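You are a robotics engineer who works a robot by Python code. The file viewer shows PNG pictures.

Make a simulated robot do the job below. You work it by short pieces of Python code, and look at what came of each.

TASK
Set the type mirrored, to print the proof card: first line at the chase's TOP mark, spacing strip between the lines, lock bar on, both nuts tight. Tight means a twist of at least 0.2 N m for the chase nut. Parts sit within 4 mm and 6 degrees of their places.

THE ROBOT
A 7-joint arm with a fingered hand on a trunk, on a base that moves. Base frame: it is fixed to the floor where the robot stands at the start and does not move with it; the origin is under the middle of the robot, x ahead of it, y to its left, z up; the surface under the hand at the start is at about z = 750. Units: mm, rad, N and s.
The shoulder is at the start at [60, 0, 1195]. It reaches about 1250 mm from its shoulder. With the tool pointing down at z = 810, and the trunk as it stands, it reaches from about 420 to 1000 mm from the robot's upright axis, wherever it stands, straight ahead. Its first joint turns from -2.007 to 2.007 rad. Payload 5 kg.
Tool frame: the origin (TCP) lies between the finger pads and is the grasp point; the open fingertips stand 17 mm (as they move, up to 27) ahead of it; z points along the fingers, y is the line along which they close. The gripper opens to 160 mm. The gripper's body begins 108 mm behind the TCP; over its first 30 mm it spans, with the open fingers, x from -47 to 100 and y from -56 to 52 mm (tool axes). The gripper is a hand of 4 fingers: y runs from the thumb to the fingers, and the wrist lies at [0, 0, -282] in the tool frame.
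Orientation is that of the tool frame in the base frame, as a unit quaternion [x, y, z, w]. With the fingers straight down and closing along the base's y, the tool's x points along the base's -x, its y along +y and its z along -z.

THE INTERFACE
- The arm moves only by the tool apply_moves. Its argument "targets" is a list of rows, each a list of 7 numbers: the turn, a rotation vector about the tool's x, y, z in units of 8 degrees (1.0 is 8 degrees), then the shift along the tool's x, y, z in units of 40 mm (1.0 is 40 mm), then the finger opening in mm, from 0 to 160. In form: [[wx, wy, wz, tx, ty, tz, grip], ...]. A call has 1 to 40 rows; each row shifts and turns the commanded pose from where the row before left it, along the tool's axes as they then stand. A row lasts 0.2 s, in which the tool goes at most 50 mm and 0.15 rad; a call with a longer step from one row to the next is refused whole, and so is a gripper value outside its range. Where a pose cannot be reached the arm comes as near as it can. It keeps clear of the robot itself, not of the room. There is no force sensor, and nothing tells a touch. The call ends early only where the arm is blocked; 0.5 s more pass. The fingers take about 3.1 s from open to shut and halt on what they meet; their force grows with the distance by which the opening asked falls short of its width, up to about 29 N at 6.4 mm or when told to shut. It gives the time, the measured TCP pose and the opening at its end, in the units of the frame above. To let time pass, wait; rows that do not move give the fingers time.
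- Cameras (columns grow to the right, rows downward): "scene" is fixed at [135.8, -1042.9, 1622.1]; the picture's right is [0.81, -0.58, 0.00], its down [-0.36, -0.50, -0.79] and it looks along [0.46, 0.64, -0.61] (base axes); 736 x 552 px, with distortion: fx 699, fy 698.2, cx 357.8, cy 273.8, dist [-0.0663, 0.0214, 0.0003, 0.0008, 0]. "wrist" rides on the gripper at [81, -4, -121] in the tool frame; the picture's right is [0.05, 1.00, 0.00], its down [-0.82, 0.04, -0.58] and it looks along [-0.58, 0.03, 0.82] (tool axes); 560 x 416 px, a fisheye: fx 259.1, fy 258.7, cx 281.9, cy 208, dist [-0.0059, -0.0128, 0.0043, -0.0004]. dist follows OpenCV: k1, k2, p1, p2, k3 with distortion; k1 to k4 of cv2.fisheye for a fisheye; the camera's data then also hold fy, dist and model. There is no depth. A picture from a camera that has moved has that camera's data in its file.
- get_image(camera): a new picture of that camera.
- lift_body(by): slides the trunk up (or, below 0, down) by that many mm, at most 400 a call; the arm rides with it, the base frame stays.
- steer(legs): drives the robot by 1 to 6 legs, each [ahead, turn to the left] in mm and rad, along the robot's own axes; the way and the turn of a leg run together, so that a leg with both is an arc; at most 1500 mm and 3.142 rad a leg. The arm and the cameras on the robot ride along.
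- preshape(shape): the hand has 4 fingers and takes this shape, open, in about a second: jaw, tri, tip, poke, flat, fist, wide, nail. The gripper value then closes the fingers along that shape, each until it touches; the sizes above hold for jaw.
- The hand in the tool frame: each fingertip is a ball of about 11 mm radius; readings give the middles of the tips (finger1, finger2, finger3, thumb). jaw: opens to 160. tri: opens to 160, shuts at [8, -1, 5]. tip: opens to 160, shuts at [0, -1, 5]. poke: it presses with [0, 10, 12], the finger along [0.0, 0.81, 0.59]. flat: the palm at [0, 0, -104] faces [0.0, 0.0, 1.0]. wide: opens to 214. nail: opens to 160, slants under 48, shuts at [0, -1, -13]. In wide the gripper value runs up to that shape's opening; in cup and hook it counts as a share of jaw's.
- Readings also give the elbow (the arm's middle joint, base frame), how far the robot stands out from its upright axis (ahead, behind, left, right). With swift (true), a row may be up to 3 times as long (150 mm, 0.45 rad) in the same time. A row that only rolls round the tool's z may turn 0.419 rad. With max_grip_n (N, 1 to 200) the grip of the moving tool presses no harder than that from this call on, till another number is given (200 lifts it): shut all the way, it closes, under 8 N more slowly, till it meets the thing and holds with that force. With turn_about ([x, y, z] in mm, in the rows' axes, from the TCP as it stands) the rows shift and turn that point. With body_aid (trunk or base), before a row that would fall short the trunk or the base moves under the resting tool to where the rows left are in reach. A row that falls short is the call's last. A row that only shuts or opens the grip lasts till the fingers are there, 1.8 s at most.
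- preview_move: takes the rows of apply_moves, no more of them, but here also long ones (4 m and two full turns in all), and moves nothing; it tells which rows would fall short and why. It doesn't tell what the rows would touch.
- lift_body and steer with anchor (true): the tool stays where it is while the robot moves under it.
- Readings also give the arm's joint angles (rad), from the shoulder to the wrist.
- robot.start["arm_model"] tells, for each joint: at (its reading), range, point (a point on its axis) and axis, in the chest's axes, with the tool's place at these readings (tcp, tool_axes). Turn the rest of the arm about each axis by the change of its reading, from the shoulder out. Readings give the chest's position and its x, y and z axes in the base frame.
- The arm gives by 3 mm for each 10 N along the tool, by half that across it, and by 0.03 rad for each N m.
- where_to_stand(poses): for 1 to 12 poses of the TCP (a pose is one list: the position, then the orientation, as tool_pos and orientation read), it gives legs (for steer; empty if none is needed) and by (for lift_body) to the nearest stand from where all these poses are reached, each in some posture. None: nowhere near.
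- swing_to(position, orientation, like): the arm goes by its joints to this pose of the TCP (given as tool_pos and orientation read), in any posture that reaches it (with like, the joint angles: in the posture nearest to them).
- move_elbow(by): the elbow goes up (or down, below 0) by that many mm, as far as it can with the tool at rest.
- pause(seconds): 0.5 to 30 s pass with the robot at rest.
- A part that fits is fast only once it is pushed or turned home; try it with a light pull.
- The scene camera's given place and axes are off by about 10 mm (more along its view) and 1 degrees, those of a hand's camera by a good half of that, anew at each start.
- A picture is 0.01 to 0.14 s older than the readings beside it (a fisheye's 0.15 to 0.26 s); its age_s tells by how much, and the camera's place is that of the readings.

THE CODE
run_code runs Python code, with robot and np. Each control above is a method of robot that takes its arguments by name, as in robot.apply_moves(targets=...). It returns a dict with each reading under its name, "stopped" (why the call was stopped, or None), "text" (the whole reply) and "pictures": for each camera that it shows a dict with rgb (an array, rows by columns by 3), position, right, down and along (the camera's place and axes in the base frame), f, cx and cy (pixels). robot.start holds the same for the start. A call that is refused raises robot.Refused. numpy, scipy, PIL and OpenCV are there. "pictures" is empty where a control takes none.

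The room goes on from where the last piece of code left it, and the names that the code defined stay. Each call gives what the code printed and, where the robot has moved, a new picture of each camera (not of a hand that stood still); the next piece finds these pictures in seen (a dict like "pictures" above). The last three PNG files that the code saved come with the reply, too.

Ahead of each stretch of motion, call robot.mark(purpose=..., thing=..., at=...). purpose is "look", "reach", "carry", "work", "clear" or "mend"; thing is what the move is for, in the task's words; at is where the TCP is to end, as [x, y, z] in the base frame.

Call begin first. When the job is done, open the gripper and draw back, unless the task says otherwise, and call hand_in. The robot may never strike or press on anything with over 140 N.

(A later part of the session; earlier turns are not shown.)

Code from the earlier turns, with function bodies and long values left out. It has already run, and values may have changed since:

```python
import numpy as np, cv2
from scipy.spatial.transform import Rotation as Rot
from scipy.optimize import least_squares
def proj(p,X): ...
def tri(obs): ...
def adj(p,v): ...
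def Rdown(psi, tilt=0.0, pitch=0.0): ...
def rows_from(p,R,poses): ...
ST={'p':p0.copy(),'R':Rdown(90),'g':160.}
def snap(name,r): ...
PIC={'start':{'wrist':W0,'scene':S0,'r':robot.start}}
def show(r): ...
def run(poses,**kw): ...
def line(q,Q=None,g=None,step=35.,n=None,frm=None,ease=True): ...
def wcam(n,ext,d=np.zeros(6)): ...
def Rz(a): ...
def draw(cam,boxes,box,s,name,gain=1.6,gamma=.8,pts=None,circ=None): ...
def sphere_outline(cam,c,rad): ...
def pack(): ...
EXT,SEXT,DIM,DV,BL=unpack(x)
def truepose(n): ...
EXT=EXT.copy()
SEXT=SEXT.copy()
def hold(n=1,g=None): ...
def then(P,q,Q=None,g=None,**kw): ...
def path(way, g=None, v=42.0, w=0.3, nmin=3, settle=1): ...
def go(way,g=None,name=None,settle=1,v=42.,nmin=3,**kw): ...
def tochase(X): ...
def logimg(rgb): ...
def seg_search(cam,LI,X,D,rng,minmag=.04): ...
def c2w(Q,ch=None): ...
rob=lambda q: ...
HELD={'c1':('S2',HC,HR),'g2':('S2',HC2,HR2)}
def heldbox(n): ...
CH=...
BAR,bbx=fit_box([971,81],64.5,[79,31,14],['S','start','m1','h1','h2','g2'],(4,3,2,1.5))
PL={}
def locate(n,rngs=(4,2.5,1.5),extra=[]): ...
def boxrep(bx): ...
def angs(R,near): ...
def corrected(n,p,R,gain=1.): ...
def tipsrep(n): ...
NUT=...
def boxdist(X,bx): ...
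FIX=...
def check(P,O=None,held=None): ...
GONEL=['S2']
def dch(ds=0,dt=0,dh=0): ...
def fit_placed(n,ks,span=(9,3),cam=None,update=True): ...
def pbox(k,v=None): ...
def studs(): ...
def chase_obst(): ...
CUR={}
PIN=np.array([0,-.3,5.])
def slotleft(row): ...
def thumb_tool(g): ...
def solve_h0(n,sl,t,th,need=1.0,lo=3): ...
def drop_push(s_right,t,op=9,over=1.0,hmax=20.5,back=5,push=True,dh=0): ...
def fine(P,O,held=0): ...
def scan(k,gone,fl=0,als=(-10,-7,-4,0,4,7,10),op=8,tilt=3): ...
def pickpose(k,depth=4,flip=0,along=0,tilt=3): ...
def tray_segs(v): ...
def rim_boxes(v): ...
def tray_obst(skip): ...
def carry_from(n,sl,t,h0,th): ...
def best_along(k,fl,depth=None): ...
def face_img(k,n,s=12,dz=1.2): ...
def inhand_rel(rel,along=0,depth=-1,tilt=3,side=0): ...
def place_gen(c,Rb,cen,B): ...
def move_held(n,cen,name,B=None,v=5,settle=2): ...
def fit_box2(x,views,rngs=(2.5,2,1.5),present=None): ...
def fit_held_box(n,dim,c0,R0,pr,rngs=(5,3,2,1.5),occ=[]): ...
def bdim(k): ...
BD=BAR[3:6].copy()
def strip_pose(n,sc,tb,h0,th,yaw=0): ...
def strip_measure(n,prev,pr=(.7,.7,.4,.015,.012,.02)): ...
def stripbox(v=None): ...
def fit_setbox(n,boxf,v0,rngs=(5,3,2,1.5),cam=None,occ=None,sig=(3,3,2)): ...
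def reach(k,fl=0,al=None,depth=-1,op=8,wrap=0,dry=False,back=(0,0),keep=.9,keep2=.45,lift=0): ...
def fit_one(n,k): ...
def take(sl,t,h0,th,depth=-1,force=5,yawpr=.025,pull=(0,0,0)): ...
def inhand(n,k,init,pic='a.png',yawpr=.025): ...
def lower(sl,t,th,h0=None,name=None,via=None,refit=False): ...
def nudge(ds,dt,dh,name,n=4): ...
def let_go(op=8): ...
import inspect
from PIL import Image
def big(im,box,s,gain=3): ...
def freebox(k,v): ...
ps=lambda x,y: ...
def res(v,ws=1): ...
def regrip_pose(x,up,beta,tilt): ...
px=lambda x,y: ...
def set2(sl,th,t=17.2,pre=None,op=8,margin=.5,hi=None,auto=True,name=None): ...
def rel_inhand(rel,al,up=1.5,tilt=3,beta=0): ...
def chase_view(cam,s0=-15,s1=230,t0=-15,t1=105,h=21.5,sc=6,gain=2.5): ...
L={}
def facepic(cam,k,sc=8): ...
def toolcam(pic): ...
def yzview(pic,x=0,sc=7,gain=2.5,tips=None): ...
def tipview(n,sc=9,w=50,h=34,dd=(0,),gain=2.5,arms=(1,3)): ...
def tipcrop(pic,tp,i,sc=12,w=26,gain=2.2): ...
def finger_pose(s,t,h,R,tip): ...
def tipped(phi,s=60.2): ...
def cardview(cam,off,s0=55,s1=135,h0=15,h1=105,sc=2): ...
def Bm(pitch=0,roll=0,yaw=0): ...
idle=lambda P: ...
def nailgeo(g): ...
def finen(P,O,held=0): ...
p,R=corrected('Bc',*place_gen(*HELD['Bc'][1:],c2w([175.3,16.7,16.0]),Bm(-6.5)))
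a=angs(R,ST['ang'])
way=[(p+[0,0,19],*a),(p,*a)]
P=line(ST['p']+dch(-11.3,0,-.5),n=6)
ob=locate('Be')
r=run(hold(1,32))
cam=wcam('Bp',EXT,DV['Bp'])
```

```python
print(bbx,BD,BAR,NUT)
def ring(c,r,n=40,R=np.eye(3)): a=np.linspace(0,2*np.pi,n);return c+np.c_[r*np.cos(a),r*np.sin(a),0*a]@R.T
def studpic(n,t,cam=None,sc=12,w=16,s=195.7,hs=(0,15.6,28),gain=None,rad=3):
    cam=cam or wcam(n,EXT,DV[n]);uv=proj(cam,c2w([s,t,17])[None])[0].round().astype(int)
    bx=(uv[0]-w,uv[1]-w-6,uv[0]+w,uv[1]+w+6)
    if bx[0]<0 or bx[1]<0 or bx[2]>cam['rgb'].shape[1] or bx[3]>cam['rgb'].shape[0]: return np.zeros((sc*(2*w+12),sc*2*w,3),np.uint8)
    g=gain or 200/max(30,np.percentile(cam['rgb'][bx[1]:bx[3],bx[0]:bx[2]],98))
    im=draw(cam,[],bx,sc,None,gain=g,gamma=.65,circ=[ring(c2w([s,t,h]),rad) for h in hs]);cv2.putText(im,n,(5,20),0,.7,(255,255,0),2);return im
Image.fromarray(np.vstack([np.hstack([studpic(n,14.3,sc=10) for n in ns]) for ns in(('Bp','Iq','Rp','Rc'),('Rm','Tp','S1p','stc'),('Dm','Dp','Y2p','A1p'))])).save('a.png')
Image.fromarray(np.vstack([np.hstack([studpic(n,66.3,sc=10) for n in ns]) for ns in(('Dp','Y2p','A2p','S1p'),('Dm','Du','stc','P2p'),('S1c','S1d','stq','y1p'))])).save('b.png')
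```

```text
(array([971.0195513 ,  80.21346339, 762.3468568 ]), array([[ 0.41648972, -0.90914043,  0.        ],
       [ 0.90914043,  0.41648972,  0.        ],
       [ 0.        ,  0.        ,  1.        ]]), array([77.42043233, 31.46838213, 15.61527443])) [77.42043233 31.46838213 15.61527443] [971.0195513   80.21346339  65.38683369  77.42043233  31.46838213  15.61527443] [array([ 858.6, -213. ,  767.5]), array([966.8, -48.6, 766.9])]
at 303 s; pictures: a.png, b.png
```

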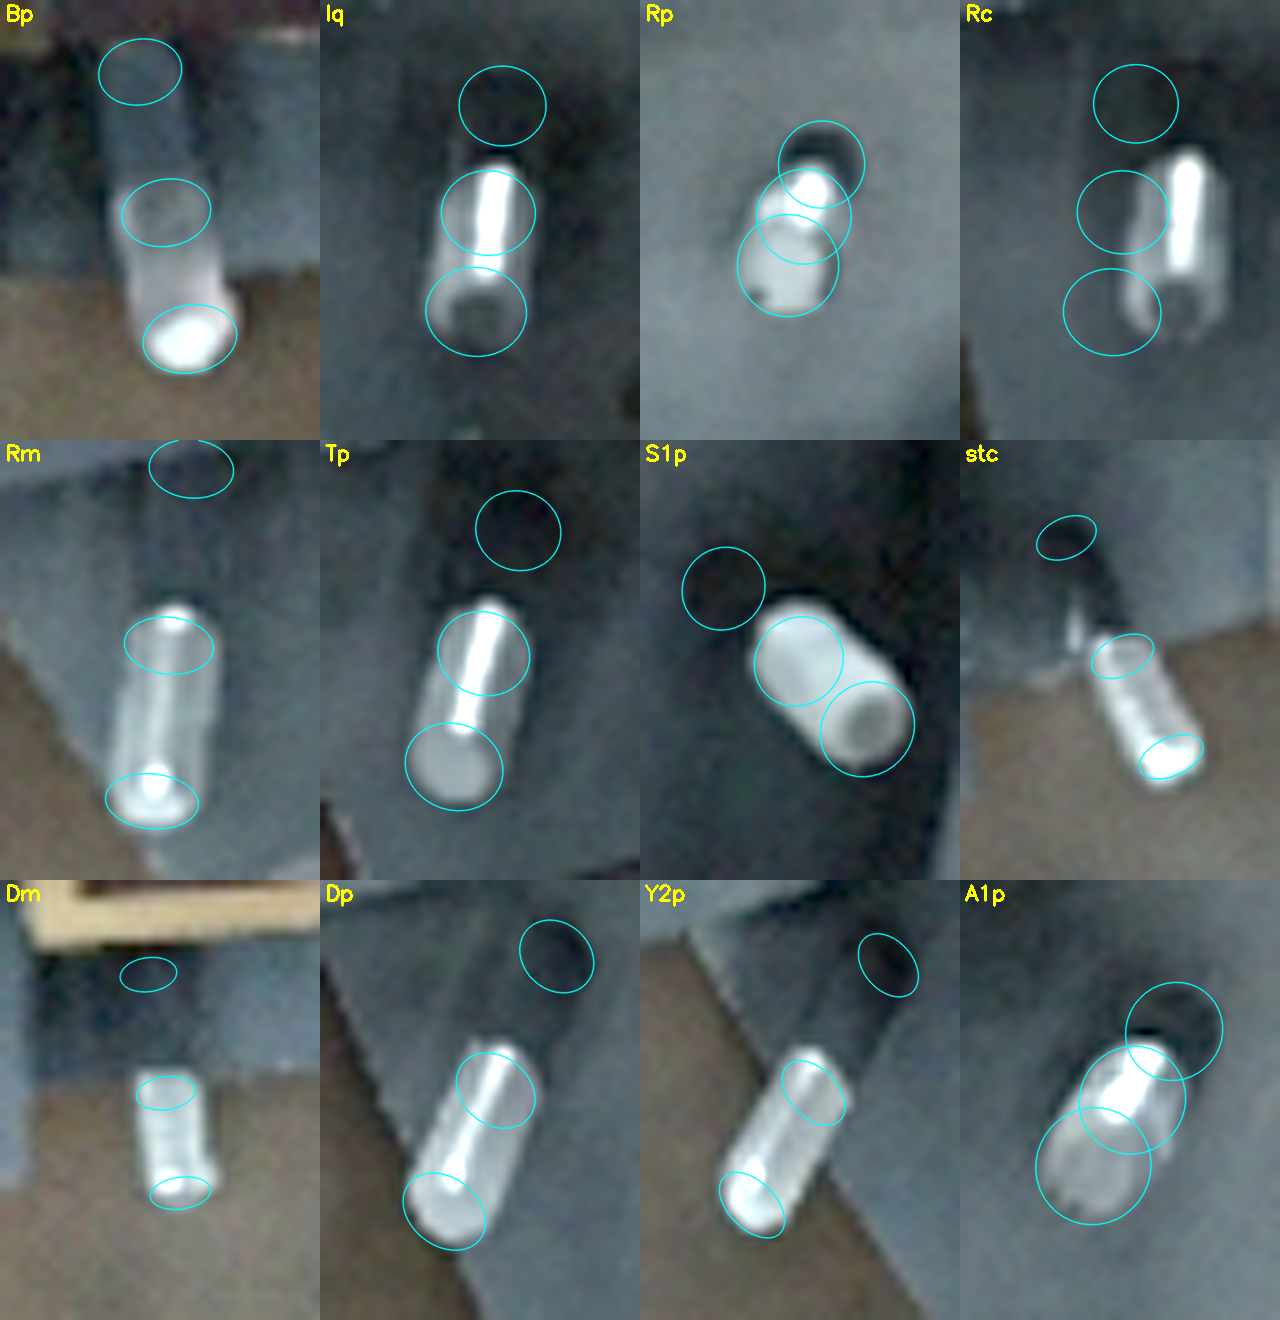

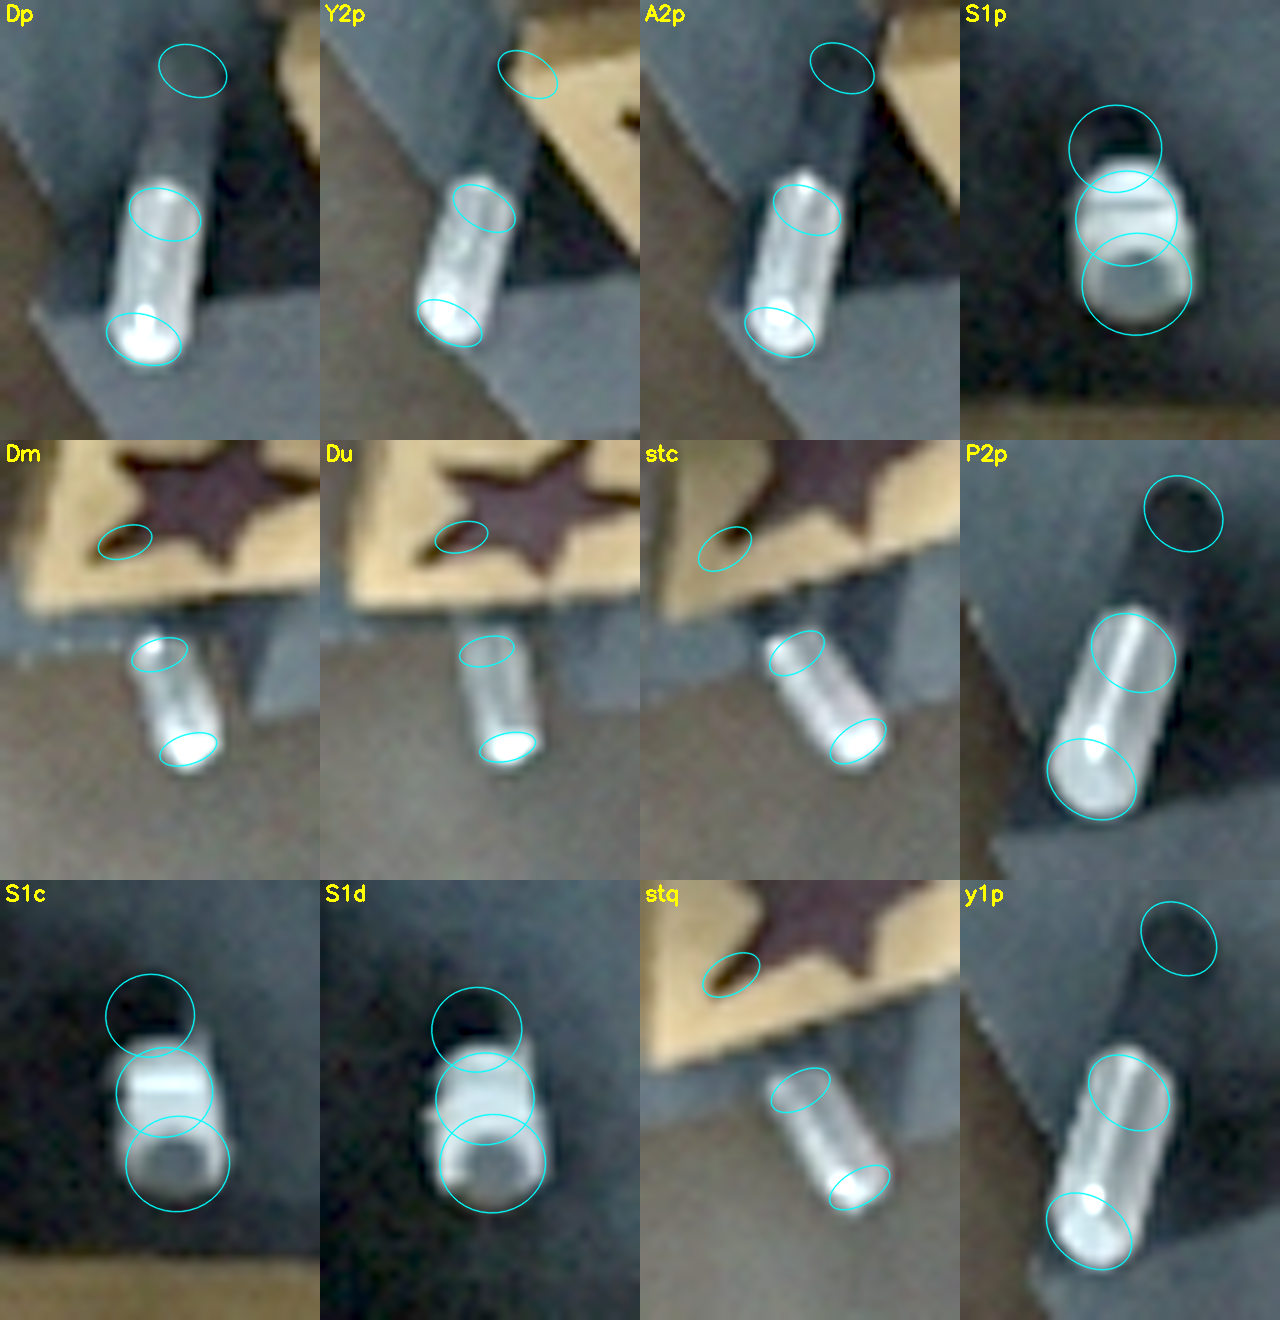

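```python
for j in robot.start['arm_model']['joints'] if 'joints' in robot.start['arm_model'] else robot.start['arm_model']: print(j)
Image.fromarray(yzview(L['m1'][1]['wrist'],tips=L['m1'][0]['fingertips'][1::2])).save('a.png')
Ot=tray_obst(GONEL+['bar']);print(list(Ot))
for psi,g in ((65.4,77.4),(-114.6,77.4),(155.4,31.5),(-24.6,31.5)):
    Q=Rdown(psi,1.5 if g>50 else 3);p=np.array([BAR[0],BAR[1],770.2+3])-Q@PIN
    print(psi,fine([(p,Q,g+9),(p,Q,g-2)],Ot),check([(p,Q,g+9)]))
# reach tests
pb=np.array([BAR[0],BAR[1],790.]);pc=c2w([195.7,40.3,34])
for p1,p2 in ((65.4,166.2),(-114.6,-193.8)):
    P=line(ST['p']+[0,0,40],n=1);P=then(P,pb+[0,0,30],Rdown(p1,1.5),n=2);P=then(P,pb,n=1);P=then(P,pb+[0,0,40],n=1);P=then(P,pc+[0,0,40],Rdown(p2,1.5),n=2);P=then(P,pc,n=1)
    print(p2,robot.preview_move(targets=rows_from(ST['p'],ST['R'],P))['text'])
draw(wcam('A2g',EXT,DV['A2g']),[bbx],(0,0,560,416),2,'b.png',gain=2)
```

```text
at
range
point
axis
slides
tcp
tool_axes
['O', 'N', 'E', 'nut0', 'nut1', 'rim0', 'rim1', 'rim2', 'rim3']
65.4 {'F:rim1': 2.6, 'T:N': 23.4, 'F:rim3': 27.3, 'T:rim3': 42.5} {'wall': 69, 'stamp': 375, 'card': 408}
-114.6 {'T:rim1': -0.8, 'F:N': 22.5, 'T:rim3': 23.7, 'F:rim3': 45.2} {'wall': 27, 'stamp': 338, 'card': 373}
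155.4 {'T:rim3': 4.3, 'F:rim1': 45.9, 'T:rim1': 53.0, 'F:rim3': 60.4} {'wall': 45, 'stamp': 386, 'card': 402}
-24.6 {'F:rim3': 9.7, 'T:rim1': 42.3, 'F:rim1': 55.8, 'T:rim3': 59.2} {'wall': 1, 'stamp': 423, 'card': 446}
166.2 every row is in reach
fingertips at the last pose, as now bent (base frame): [[570.0, -528.0, 802.0], [669.0, -522.0, 800.0], [585.0, -470.0, 802.0], [722.0, -535.0, 801.0]]
-193.8 every row is in reach
fingertips at the last pose, as now bent (base frame): [[570.0, -528.0, 802.0], [669.0, -522.0, 800.0], [585.0, -470.0, 802.0], [722.0, -535.0, 801.0]]
at 303 s; pictures: scene, wrist, a.png, b.png
```

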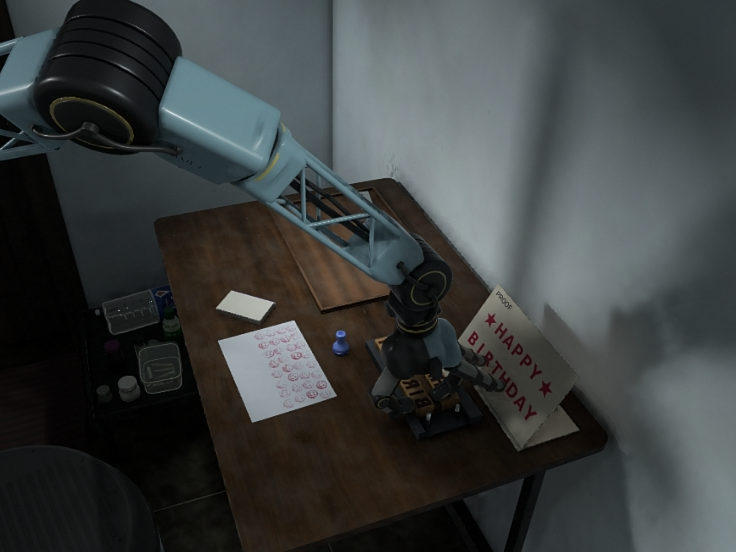

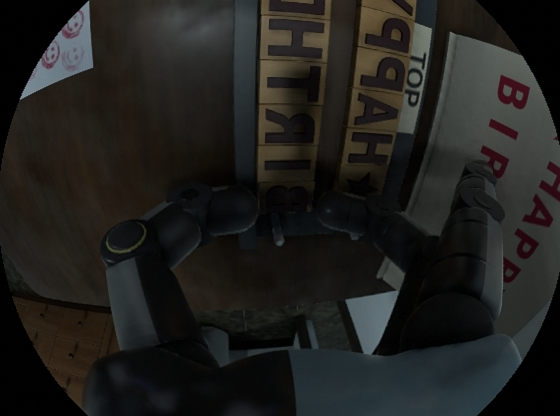

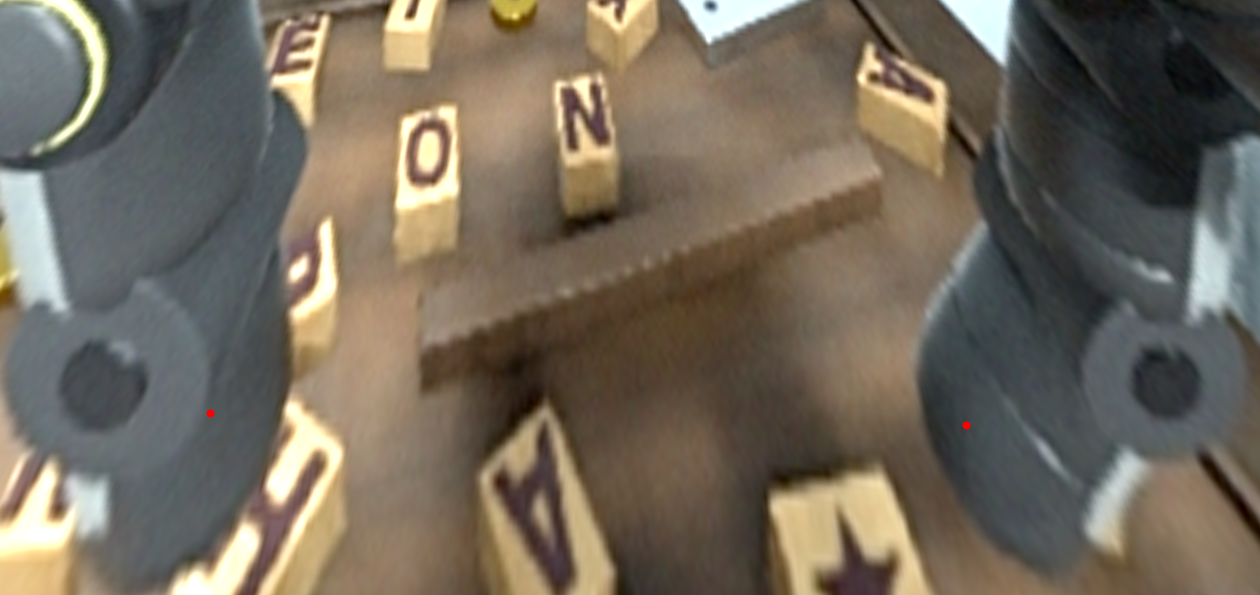

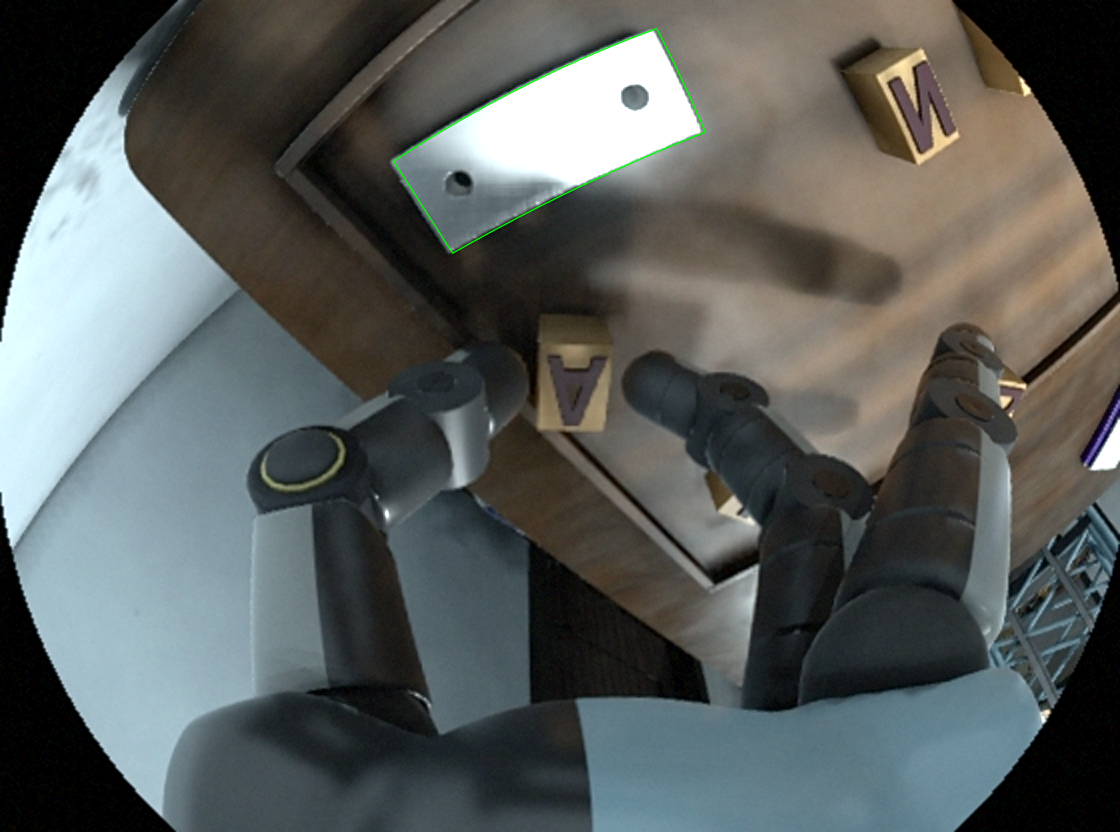

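```python
am=robot.start['arm_model'];print(np.round(am['range'],2),np.round(am['at'],2))
PINB=np.array([0,-1.,5.]);QB=Rdown(65.4,1.2);pbar=np.array([BAR[0],BAR[1],770.2+2.5])-QB@PINB
p0=ST['p'];a0=ST['ang'];top=pbar+[0,0,30];A=p0+(top-p0)*.2;A[2]=835;A-=dch(0,12,0);Bq=p0+(top-p0)*.85;Bq[2]=828
way=[(p0+dch(0,-1,30),a0[0],a0[1],0),(A,5,5,0),(Bq,60,1.5,0),(top,65.4,1.2,0),(pbar+[0,0,12],65.4,1.2,0)]
P=path(way,[32]*5+[88],settle=1);ck=check(P[2:]);fn=finen(P[1:6],dict(FIX,**chase_obst()));f2=fine(P[5:],dict(Ot,**chase_obst(),bar=bbx));print(len(P),ck,fn,f2)
pv=robot.preview_move(targets=rows_from(ST['p'],ST['R'],P))['text'];print(pv)
if pv.startswith('every') and min(ck.values())>6 and min(fn.values())>2 and min(f2.values())>2:
    robot.mark(purpose='reach',thing='lock bar',at=pbar.tolist())
    r=run(P,max_grip_n=200);ST['ang']=ST['ang_next'];show(r);snap('Lh',r);DV['Lh']=np.zeros(6)
    cam=wcam('Lh',EXT,DV['Lh']);pt,Rt=truepose('Lh');draw(cam,[bbx],(150,90,430,260),5,'b.png',gain=1.8,circ=[sphere_outline(cam,pt+Rt@np.array(r['fingertips'][i]),a) for i,a in((1,10),(3,13))])
```

```text
[[-1.95  1.95]
 [-0.31  2.71]
 [-2.57  2.57]
 [ 0.03  2.57]
 [-2.86  2.86]
 [-2.01  2.01]
 [-3.    3.  ]] [ 0.48  0.48  0.42  2.01 -0.29  0.71 -1.45]
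21 {'card': 20, 'stamp': 38, 'wall': 69} {'i:card': 17.7, 'T:I': 30.4, 'T:B': 30.6, 'F:B': 36.1, 'F:I': 36.3} {'T:bar': 8.9, 'F:rim1': 9.6, 'F:bar': 11.5, 'T:N': 26.4}
every row is in reach
fingertips at the last pose, as now bent (base frame): [[994.0, 202.0, 802.0], [982.0, 103.0, 801.0], [1048.0, 176.0, 802.0], [959.0, 53.0, 802.0]]
t 307.9 pos [972.2  80.4 788.9] err [ 0.8 -0.6 -0.8] rerr [-0.13  0.06  0.  ] psi 65.4 g 87.9 stop None 
 tips [[30.6, 125.4, -14.6], [-0.4, 54.0, 6.1], [-30.8, 122.3, -13.0], [0.8, -56.6, 3.3]] q [0.195, 1.449, 0.831, 0.785, -0.906, 1.159, -0.742]
at 308 s; pictures: scene, wrist, b.png
```

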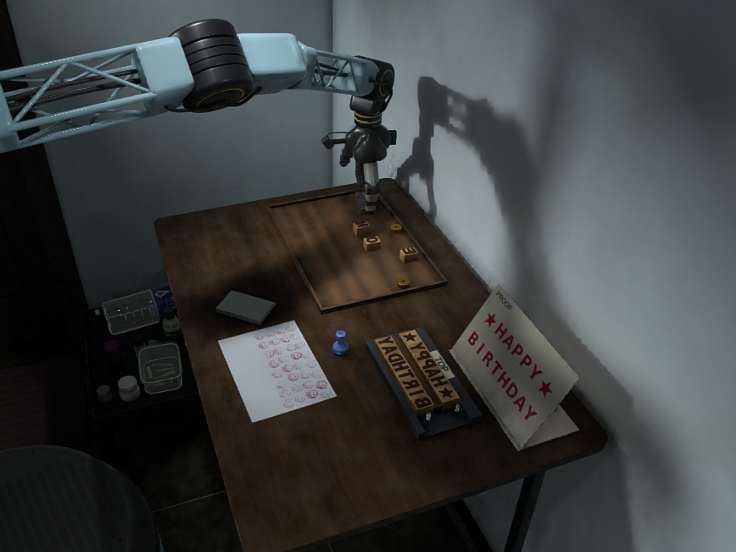

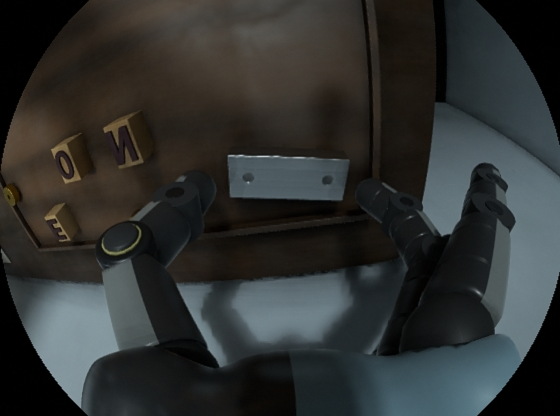

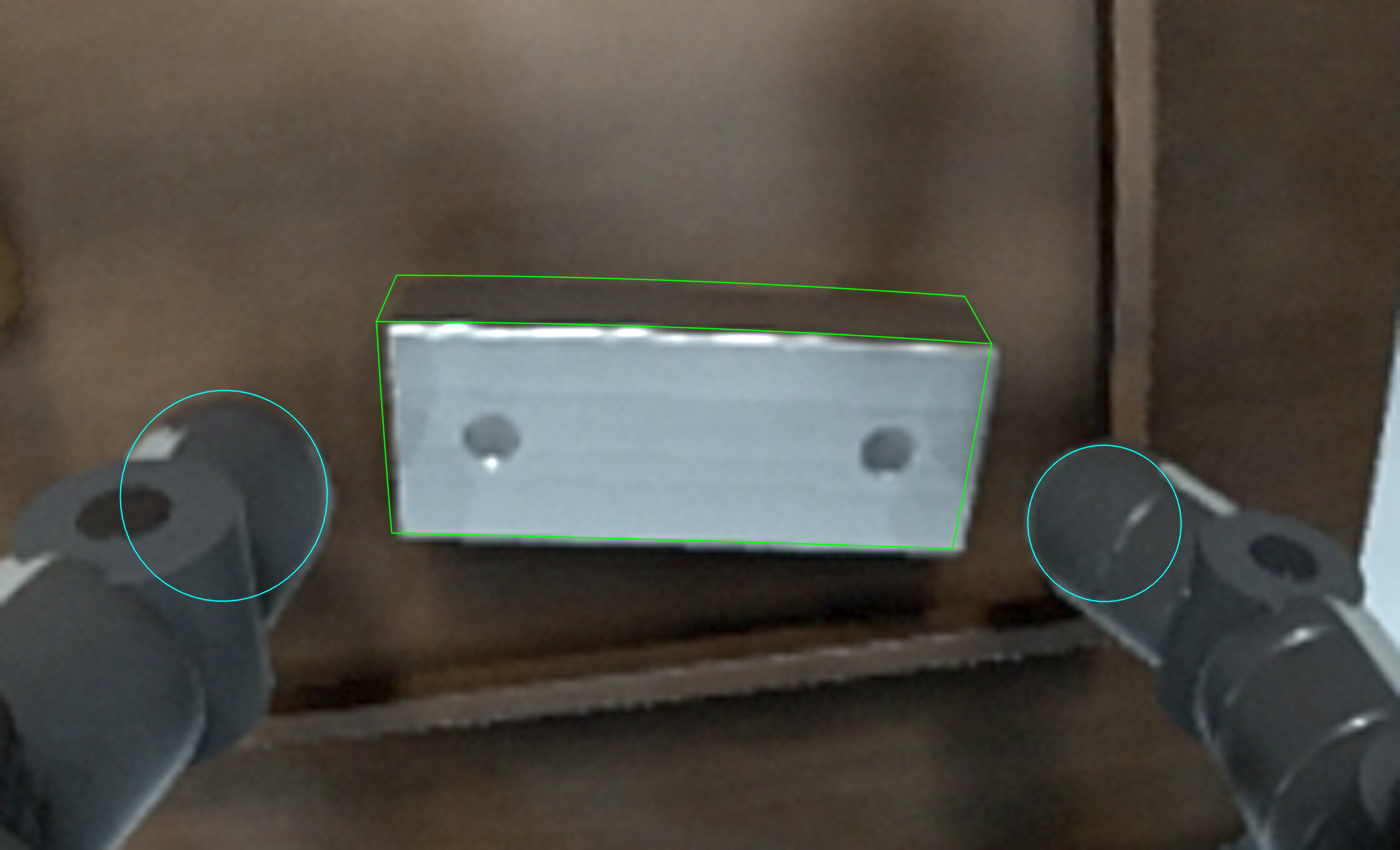

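```python
def bar_edges_fit(n,c0,R0,dim,free_dim=False,rngs=(4,2.5,1.5),pr=(2,2,1.,.02,.02,.04),holes=True):
    cam=toolcam(PIC[n]['wrist']);LI=logimg(cam['rgb']);tp=PIC[n]['r']['fingertips'];v=np.zeros(8);gray=cam['rgb'].astype(np.float32).mean(-1)
    pose=lambda v:(c0+v[:3],Rot.from_rotvec(v[3:6]).as_matrix()@R0,dim+np.r_[v[6:],0])
    for rng in rngs:
        c,Rb,dm=pose(v);U=[];D=[]
        for sg in(-.5,.5):
            for u in np.linspace(-.46,.46,36): U.append((u,sg,.5));D.append(Rb[:,0])
            for u in np.linspace(-.44,.44,16): U.append((sg,u,.5));D.append(Rb[:,1])
        U=np.array(U);D=np.array(D);X=c+(U*dm)@Rb.T;ok,uv,nn=seg_search(cam,LI,X,D,rng);u0=proj(cam,X)
        for i,a in((1,12),(3,15)):
            o=proj(cam,sphere_outline(cam,np.array(tp[i],float),a));m=o.mean(0);ok&=np.linalg.norm(u0-m,axis=1)>np.linalg.norm(o-m,axis=1).mean()
        U,uv,nn=U[ok],uv[ok],nn[ok];H=[]
        for sg in((-1,1) if holes else ()):
            a=np.linspace(0,2*np.pi,24,endpoint=False);ph=np.c_[26*sg+3.6*np.cos(a),3.6*np.sin(a),0*a+dm[2]/2];Xh=c+ph@Rb.T;Dh=np.c_[-np.sin(a),np.cos(a),0*a]@Rb.T
            k2,uv2,n2=seg_search(cam,LI,Xh,Dh,min(rng,2.5));H.append((ph[k2],uv2[k2],n2[k2],np.c_[np.cos(a),np.sin(a),0*a][k2]))
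        def res(w):
            c,Rb,dm=pose(w);o=[rob(((proj(cam,c+(U*dm)@Rb.T)-uv)*nn).sum(1)/.4)*.6,w[:6]/np.array(pr),w[6:8]/(1. if free_dim else .02)]
            for ph,u2,n2,rd in H: o.append(rob(((proj(cam,c+(ph+rd*w[8])@Rb.T)-u2)*n2).sum(1)/.4))
            return np.concatenate(o+[w[8:]/.5])
        o=least_squares(lambda w:res(w) if False else _res9(w,pose,res),np.r_[v,0.]);v=o.x[:8];dr=o.x[8]
    return (*pose(v),v,3.6+dr)
def _res9(w,pose,res): return res(w)
def bar_fit(n,c0,R0,dim,**kw):
    return bar_edges_fit(n,c0,R0,dim,**kw)
src=inspect.getsource(bar_edges_fit).replace('dim+np.r_[v[6:],0]','dim+np.r_[v[6:8],0]');exec(src)
pt,Rt=truepose('Lh');c,Rb,dm,v,rh=bar_edges_fit('Lh',Rt.T@(bbx[0]-pt),Rt.T@bbx[1],BD.copy(),free_dim=True)
print(c.round(1),dm.round(1),v[:3].round(2),np.degrees(v[3:6]).round(2),rh)
draw(toolcam(PIC['Lh']['wrist']),[(c,Rb,dm)],(215,135,365,215),9,'b.png',gain=1.8,circ=[ring(c+Rb@[26*sg,0,dm[2]/2],rh,R=Rb) for sg in(-1,1)])
LB=(c,Rb,dm)
rb=Ot['rim1'];print([round(float(boxdist((bbx[0]+bbx[1]@[x,0,-3])[None],rb)[0]),1) for x in(40,50,55)])
```

```text
[ 0.7  1.1 27.5] [77.6 31.7 15.6] [-1.01  1.33  0.78] [-0.    0.23  0.08] 3.4680383407199753
[20.8, 11.0, 6.1]
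at 308 s; pictures: b.png
```

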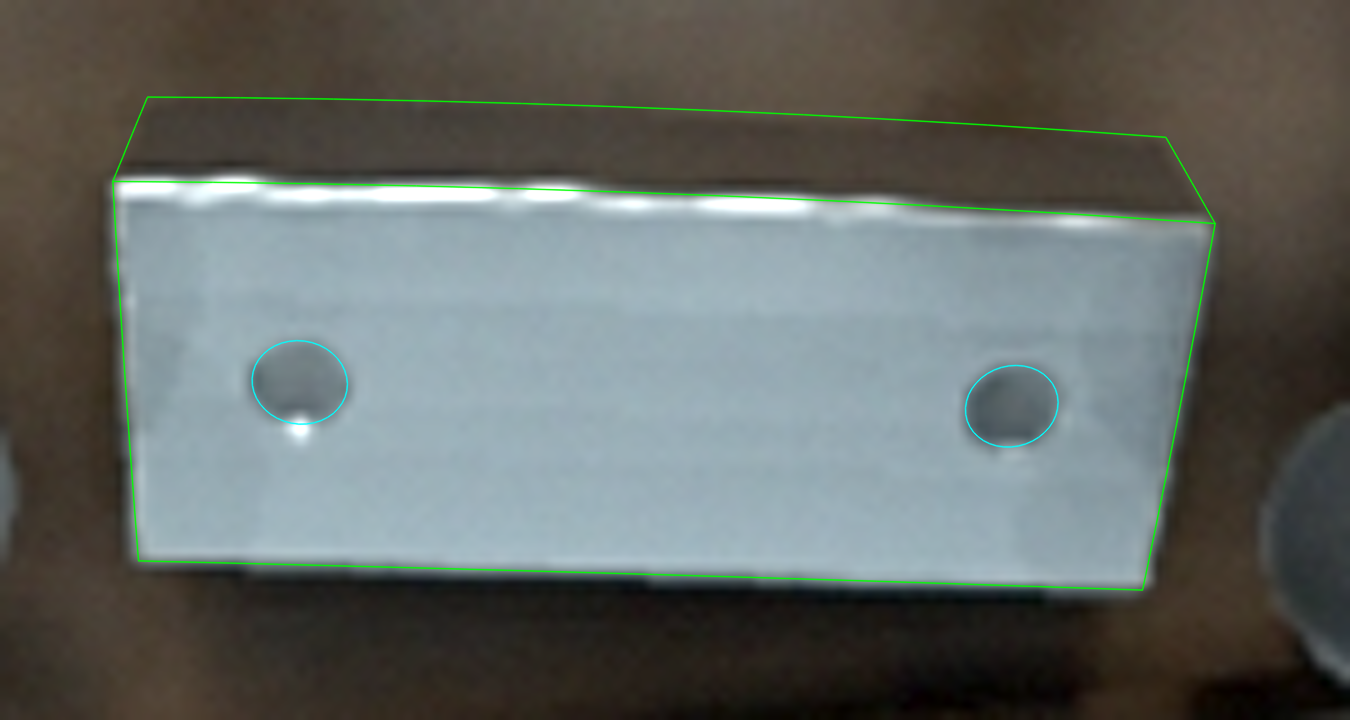

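```python
dp=ST['R']@[.7,.3,12.6];P=line(ST['p']+dp,n=4);r=run(P);r=run(hold(1,68),max_grip_n=14);show(r)
if 72<r['grip_width']<81:
    GONEL.append('bar');cL=np.array([0,LB[0][1]-1.,5+2+7.8]);RL=LB[1];HELD['nom']=('bar',cL,RL)
    # at the chase the finger end (bar +x) points to the near wall
    BF=Rz(CH[3]+180);pH,RH=place_gen(cL,RL,c2w([195.7,40.3,36+7.8]),BF);aH=angs(RH,(166,1,0));print(aH,tochase(pH).round(1),bdim('bar'))
    pH=pH+dch(-1,-.7,1.2);p0=ST['p'];A=p0+(pH-p0)*.12;A[2]=835;Bq=p0+(pH-p0)*.85;Bq[2]=838;Bq-=dch(0,10,0)
    P=path([(p0+[0,0,30],*ST['ang']),(A,75,1.2,0),(Bq,158,1.2,0),(pH+[0,0,12],*aH),(pH,*aH)],68,settle=2)
    ck=check(P,held=77);f2=fine(P[3:],dict(Ot,**chase_obst()),77);print(len(P),ck,f2)
    pv=robot.preview_move(targets=rows_from(ST['p'],ST['R'],P))['text'];print(pv)
    if pv.startswith('every') and min(ck.values())>8 and min(f2.values())>5:
        robot.mark(purpose='carry',thing='lock bar',at=(pH-[0,0,28]).tolist())
        r=run(P);ST['ang']=ST['ang_next'];show(r);snap('Lc',r)
        c,Rb,dm,v,rh=bar_edges_fit('Lc',cL,RL,LB[2],pr=(2,2,1.5,.03,.08,.04));HELD['Lc']=('bar',c,Rb);ob=locate('Lc');CUR['last']='Lc'
        print(c.round(1),v[:3].round(2),np.degrees(v[3:6]).round(2),rh,DV['Lc'].round(3))
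        draw(wcam('Lc',EXT,DV['Lc']),heldbox('Lc')+[pbox('B'),pbox('S1')],(160,70,420,300),5,'a.png',gain=2.5,pts=ob[2],circ=[ring(c2w([195.7,t,h]),3) for t in(14.3,66.3) for h in(0,15,28)])
        draw(adj(PIC['Lc']['scene'],SEXT),heldbox('Lc'),(385,350,495,445),10,'c.png',gain=3)
```

```text
t 310.6 pos [971.   80.1 776.7] err [ 0.  -1.7 -0.4] rerr [-0.13  0.06  0.  ] psi 65.4 g 71.5 stop None 
 tips [[30.3, 105.3, -0.3], [0.2, 45.8, 5.7], [-29.4, 108.7, -2.0], [-0.4, -48.8, 4.1]] q [0.192, 1.464, 0.826, 0.778, -0.906, 1.147, -0.744]
at 311 s; pictures: scene, wrist
```

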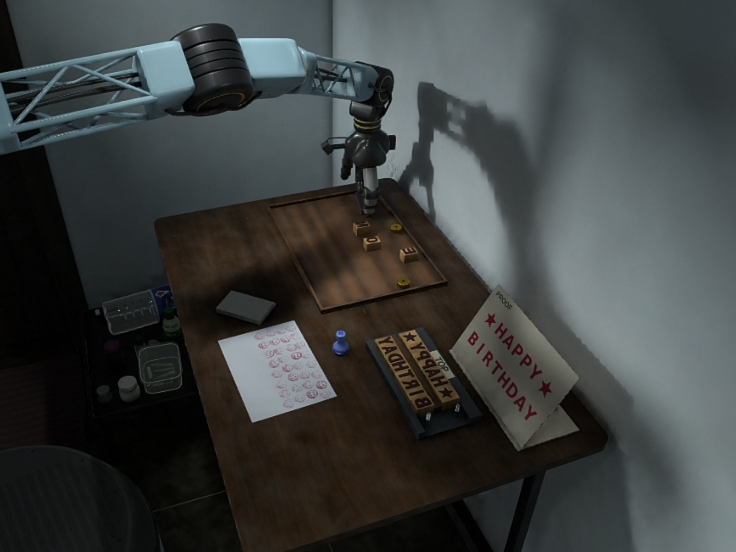

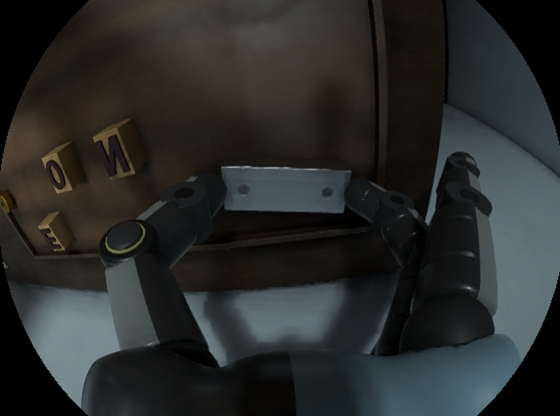

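```python
snap('Lg',r);cL=np.array([0,LB[0][1]-1.,5+2+7.8]);RL=LB[1]
c,Rb,dm,v,rh=bar_edges_fit('Lg',cL,RL,LB[2],pr=(2,2,1.5,.03,.05,.04));print(c.round(1),np.degrees(v[3:6]).round(1),rh,[np.round(Rb.T@(np.array(t)-c)-[0,0,7.8],1) for t in r['fingertips'][1::2]])
cam=toolcam(PIC['Lg']['wrist']);draw(cam,[(c,Rb,dm)],(190,140,390,240),7,'b.png',gain=2.2,circ=[ring(c+Rb@[26*sg,0,dm[2]/2],rh,R=Rb) for sg in(-1,1)]+[sphere_outline(cam,np.array(r['fingertips'][i]),a) for i,a in((1,10),(3,13))]);LG=(c,Rb)
```

```text
[-0.8 -0.5 14.8] [ 0.4 -0.1  0.3] 3.553662637440182 [array([46. ,  1.5,  2.5]), array([-48.6,  -0.1,   1.7])]
at 311 s; pictures: b.png
```

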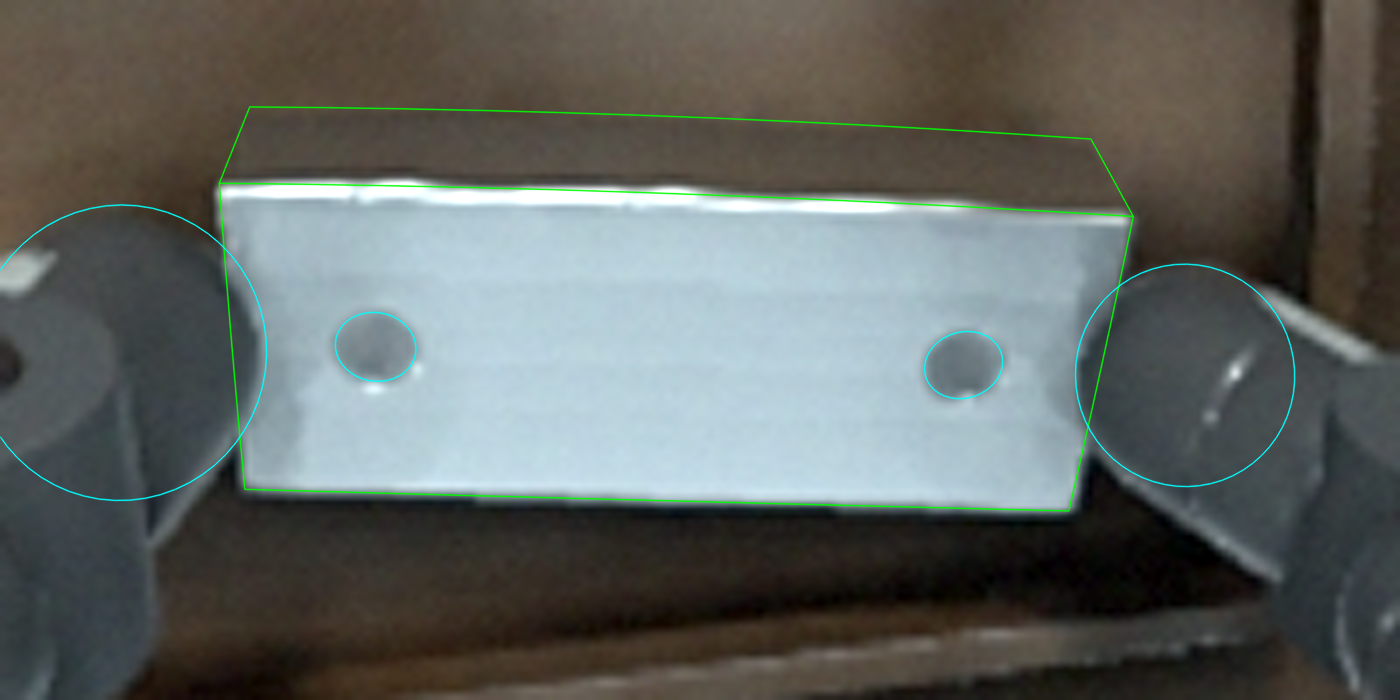

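```python
GONEL.append('bar');cL,RL=LG;HELD['nom']=('bar',cL,RL)
BF=Rz(CH[3]+180);pH,RH=place_gen(cL,RL,c2w([195.7,40.3,36+7.8]),BF);aH=angs(RH,(166,1,0));print(aH,tochase(pH).round(1),bdim('bar'))
pH=pH+dch(-1,-.7,1.2);p0=ST['p'];A=p0+(pH-p0)*.12;A[2]=835;Bq=p0+(pH-p0)*.85;Bq[2]=838;Bq-=dch(0,10,0)
P=path([(p0+[0,0,30],*ST['ang']),(A,75,1.2,0),(Bq,158,1.2,0),(pH+[0,0,12],*aH),(pH,*aH)],68,settle=2)
ck=check(P,held=77);f2=fine(P[3:],dict(Ot,**chase_obst()),77);print(len(P),ck,f2)
pv=robot.preview_move(targets=rows_from(ST['p'],ST['R'],P))['text'];print(pv)
if pv.startswith('every') and min(ck.values())>8 and min(f2.values())>5:
    robot.mark(purpose='carry',thing='lock bar',at=(pH-[0,0,28]).tolist())
    r=run(P);ST['ang']=ST['ang_next'];show(r);snap('Lc',r)
    c,Rb,dm,v,rh=bar_edges_fit('Lc',cL,RL,LB[2],pr=(2,2,1.5,.03,.08,.04));HELD['Lc']=('bar',c,Rb);ob=locate('Lc');CUR['last']='Lc'
    print(c.round(1),v[:3].round(2),np.degrees(v[3:6]).round(2),rh,DV['Lc'].round(3))
    draw(wcam('Lc',EXT,DV['Lc']),heldbox('Lc')+[pbox('B'),pbox('S1')],(160,70,420,300),5,'a.png',gain=2.5,pts=ob[2],circ=[ring(c2w([195.7,t,h]),3) for t in(14.3,66.3) for h in(0,15,28)])
    draw(adj(PIC['Lc']['scene'],SEXT),heldbox('Lc'),(385,350,495,445),10,'c.png',gain=3)
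```

```text
[166.76810222   1.48316363   0.15856672] [196.5  40.2  58.6] [77.42043233 31.46838213 15.61527443]
22 {'card': 40, 'stamp': 46, 'wall': 69} {'T:studT': 19.2, 'F:studB': 21.9, 'T:S1': 24.1, 'T:top': 25.4}
every row is in reach
fingertips at the last pose, as now bent (base frame): [[583.0, -533.0, 816.0], [649.0, -517.0, 808.0], [594.0, -474.0, 818.0], [741.0, -539.0, 808.0]]
t 315.2 pos [ 695.6 -527.7  814.4] err [ 1.7 -1.4 -0.6] rerr [ 0.08  0.08 -0.42] psi 166.4 g 71.5 stop None 
 tips [[30.1, 108.1, -1.0], [0.2, 45.8, 5.7], [-29.4, 100.4, 3.5], [-0.4, -48.8, 4.1]] q [1.196, 1.405, 1.07, 1.211, -1.208, 1.201, -3.007]
[-1.4 -0.1 16. ] [-0.59  0.36  1.12] [-0.13  0.33 -0.23] 3.4736421266260895 [ 0.148 -1.515 -0.981 -0.    -0.     0.001]
at 315 s; pictures: scene, wrist, a.png, c.png
```

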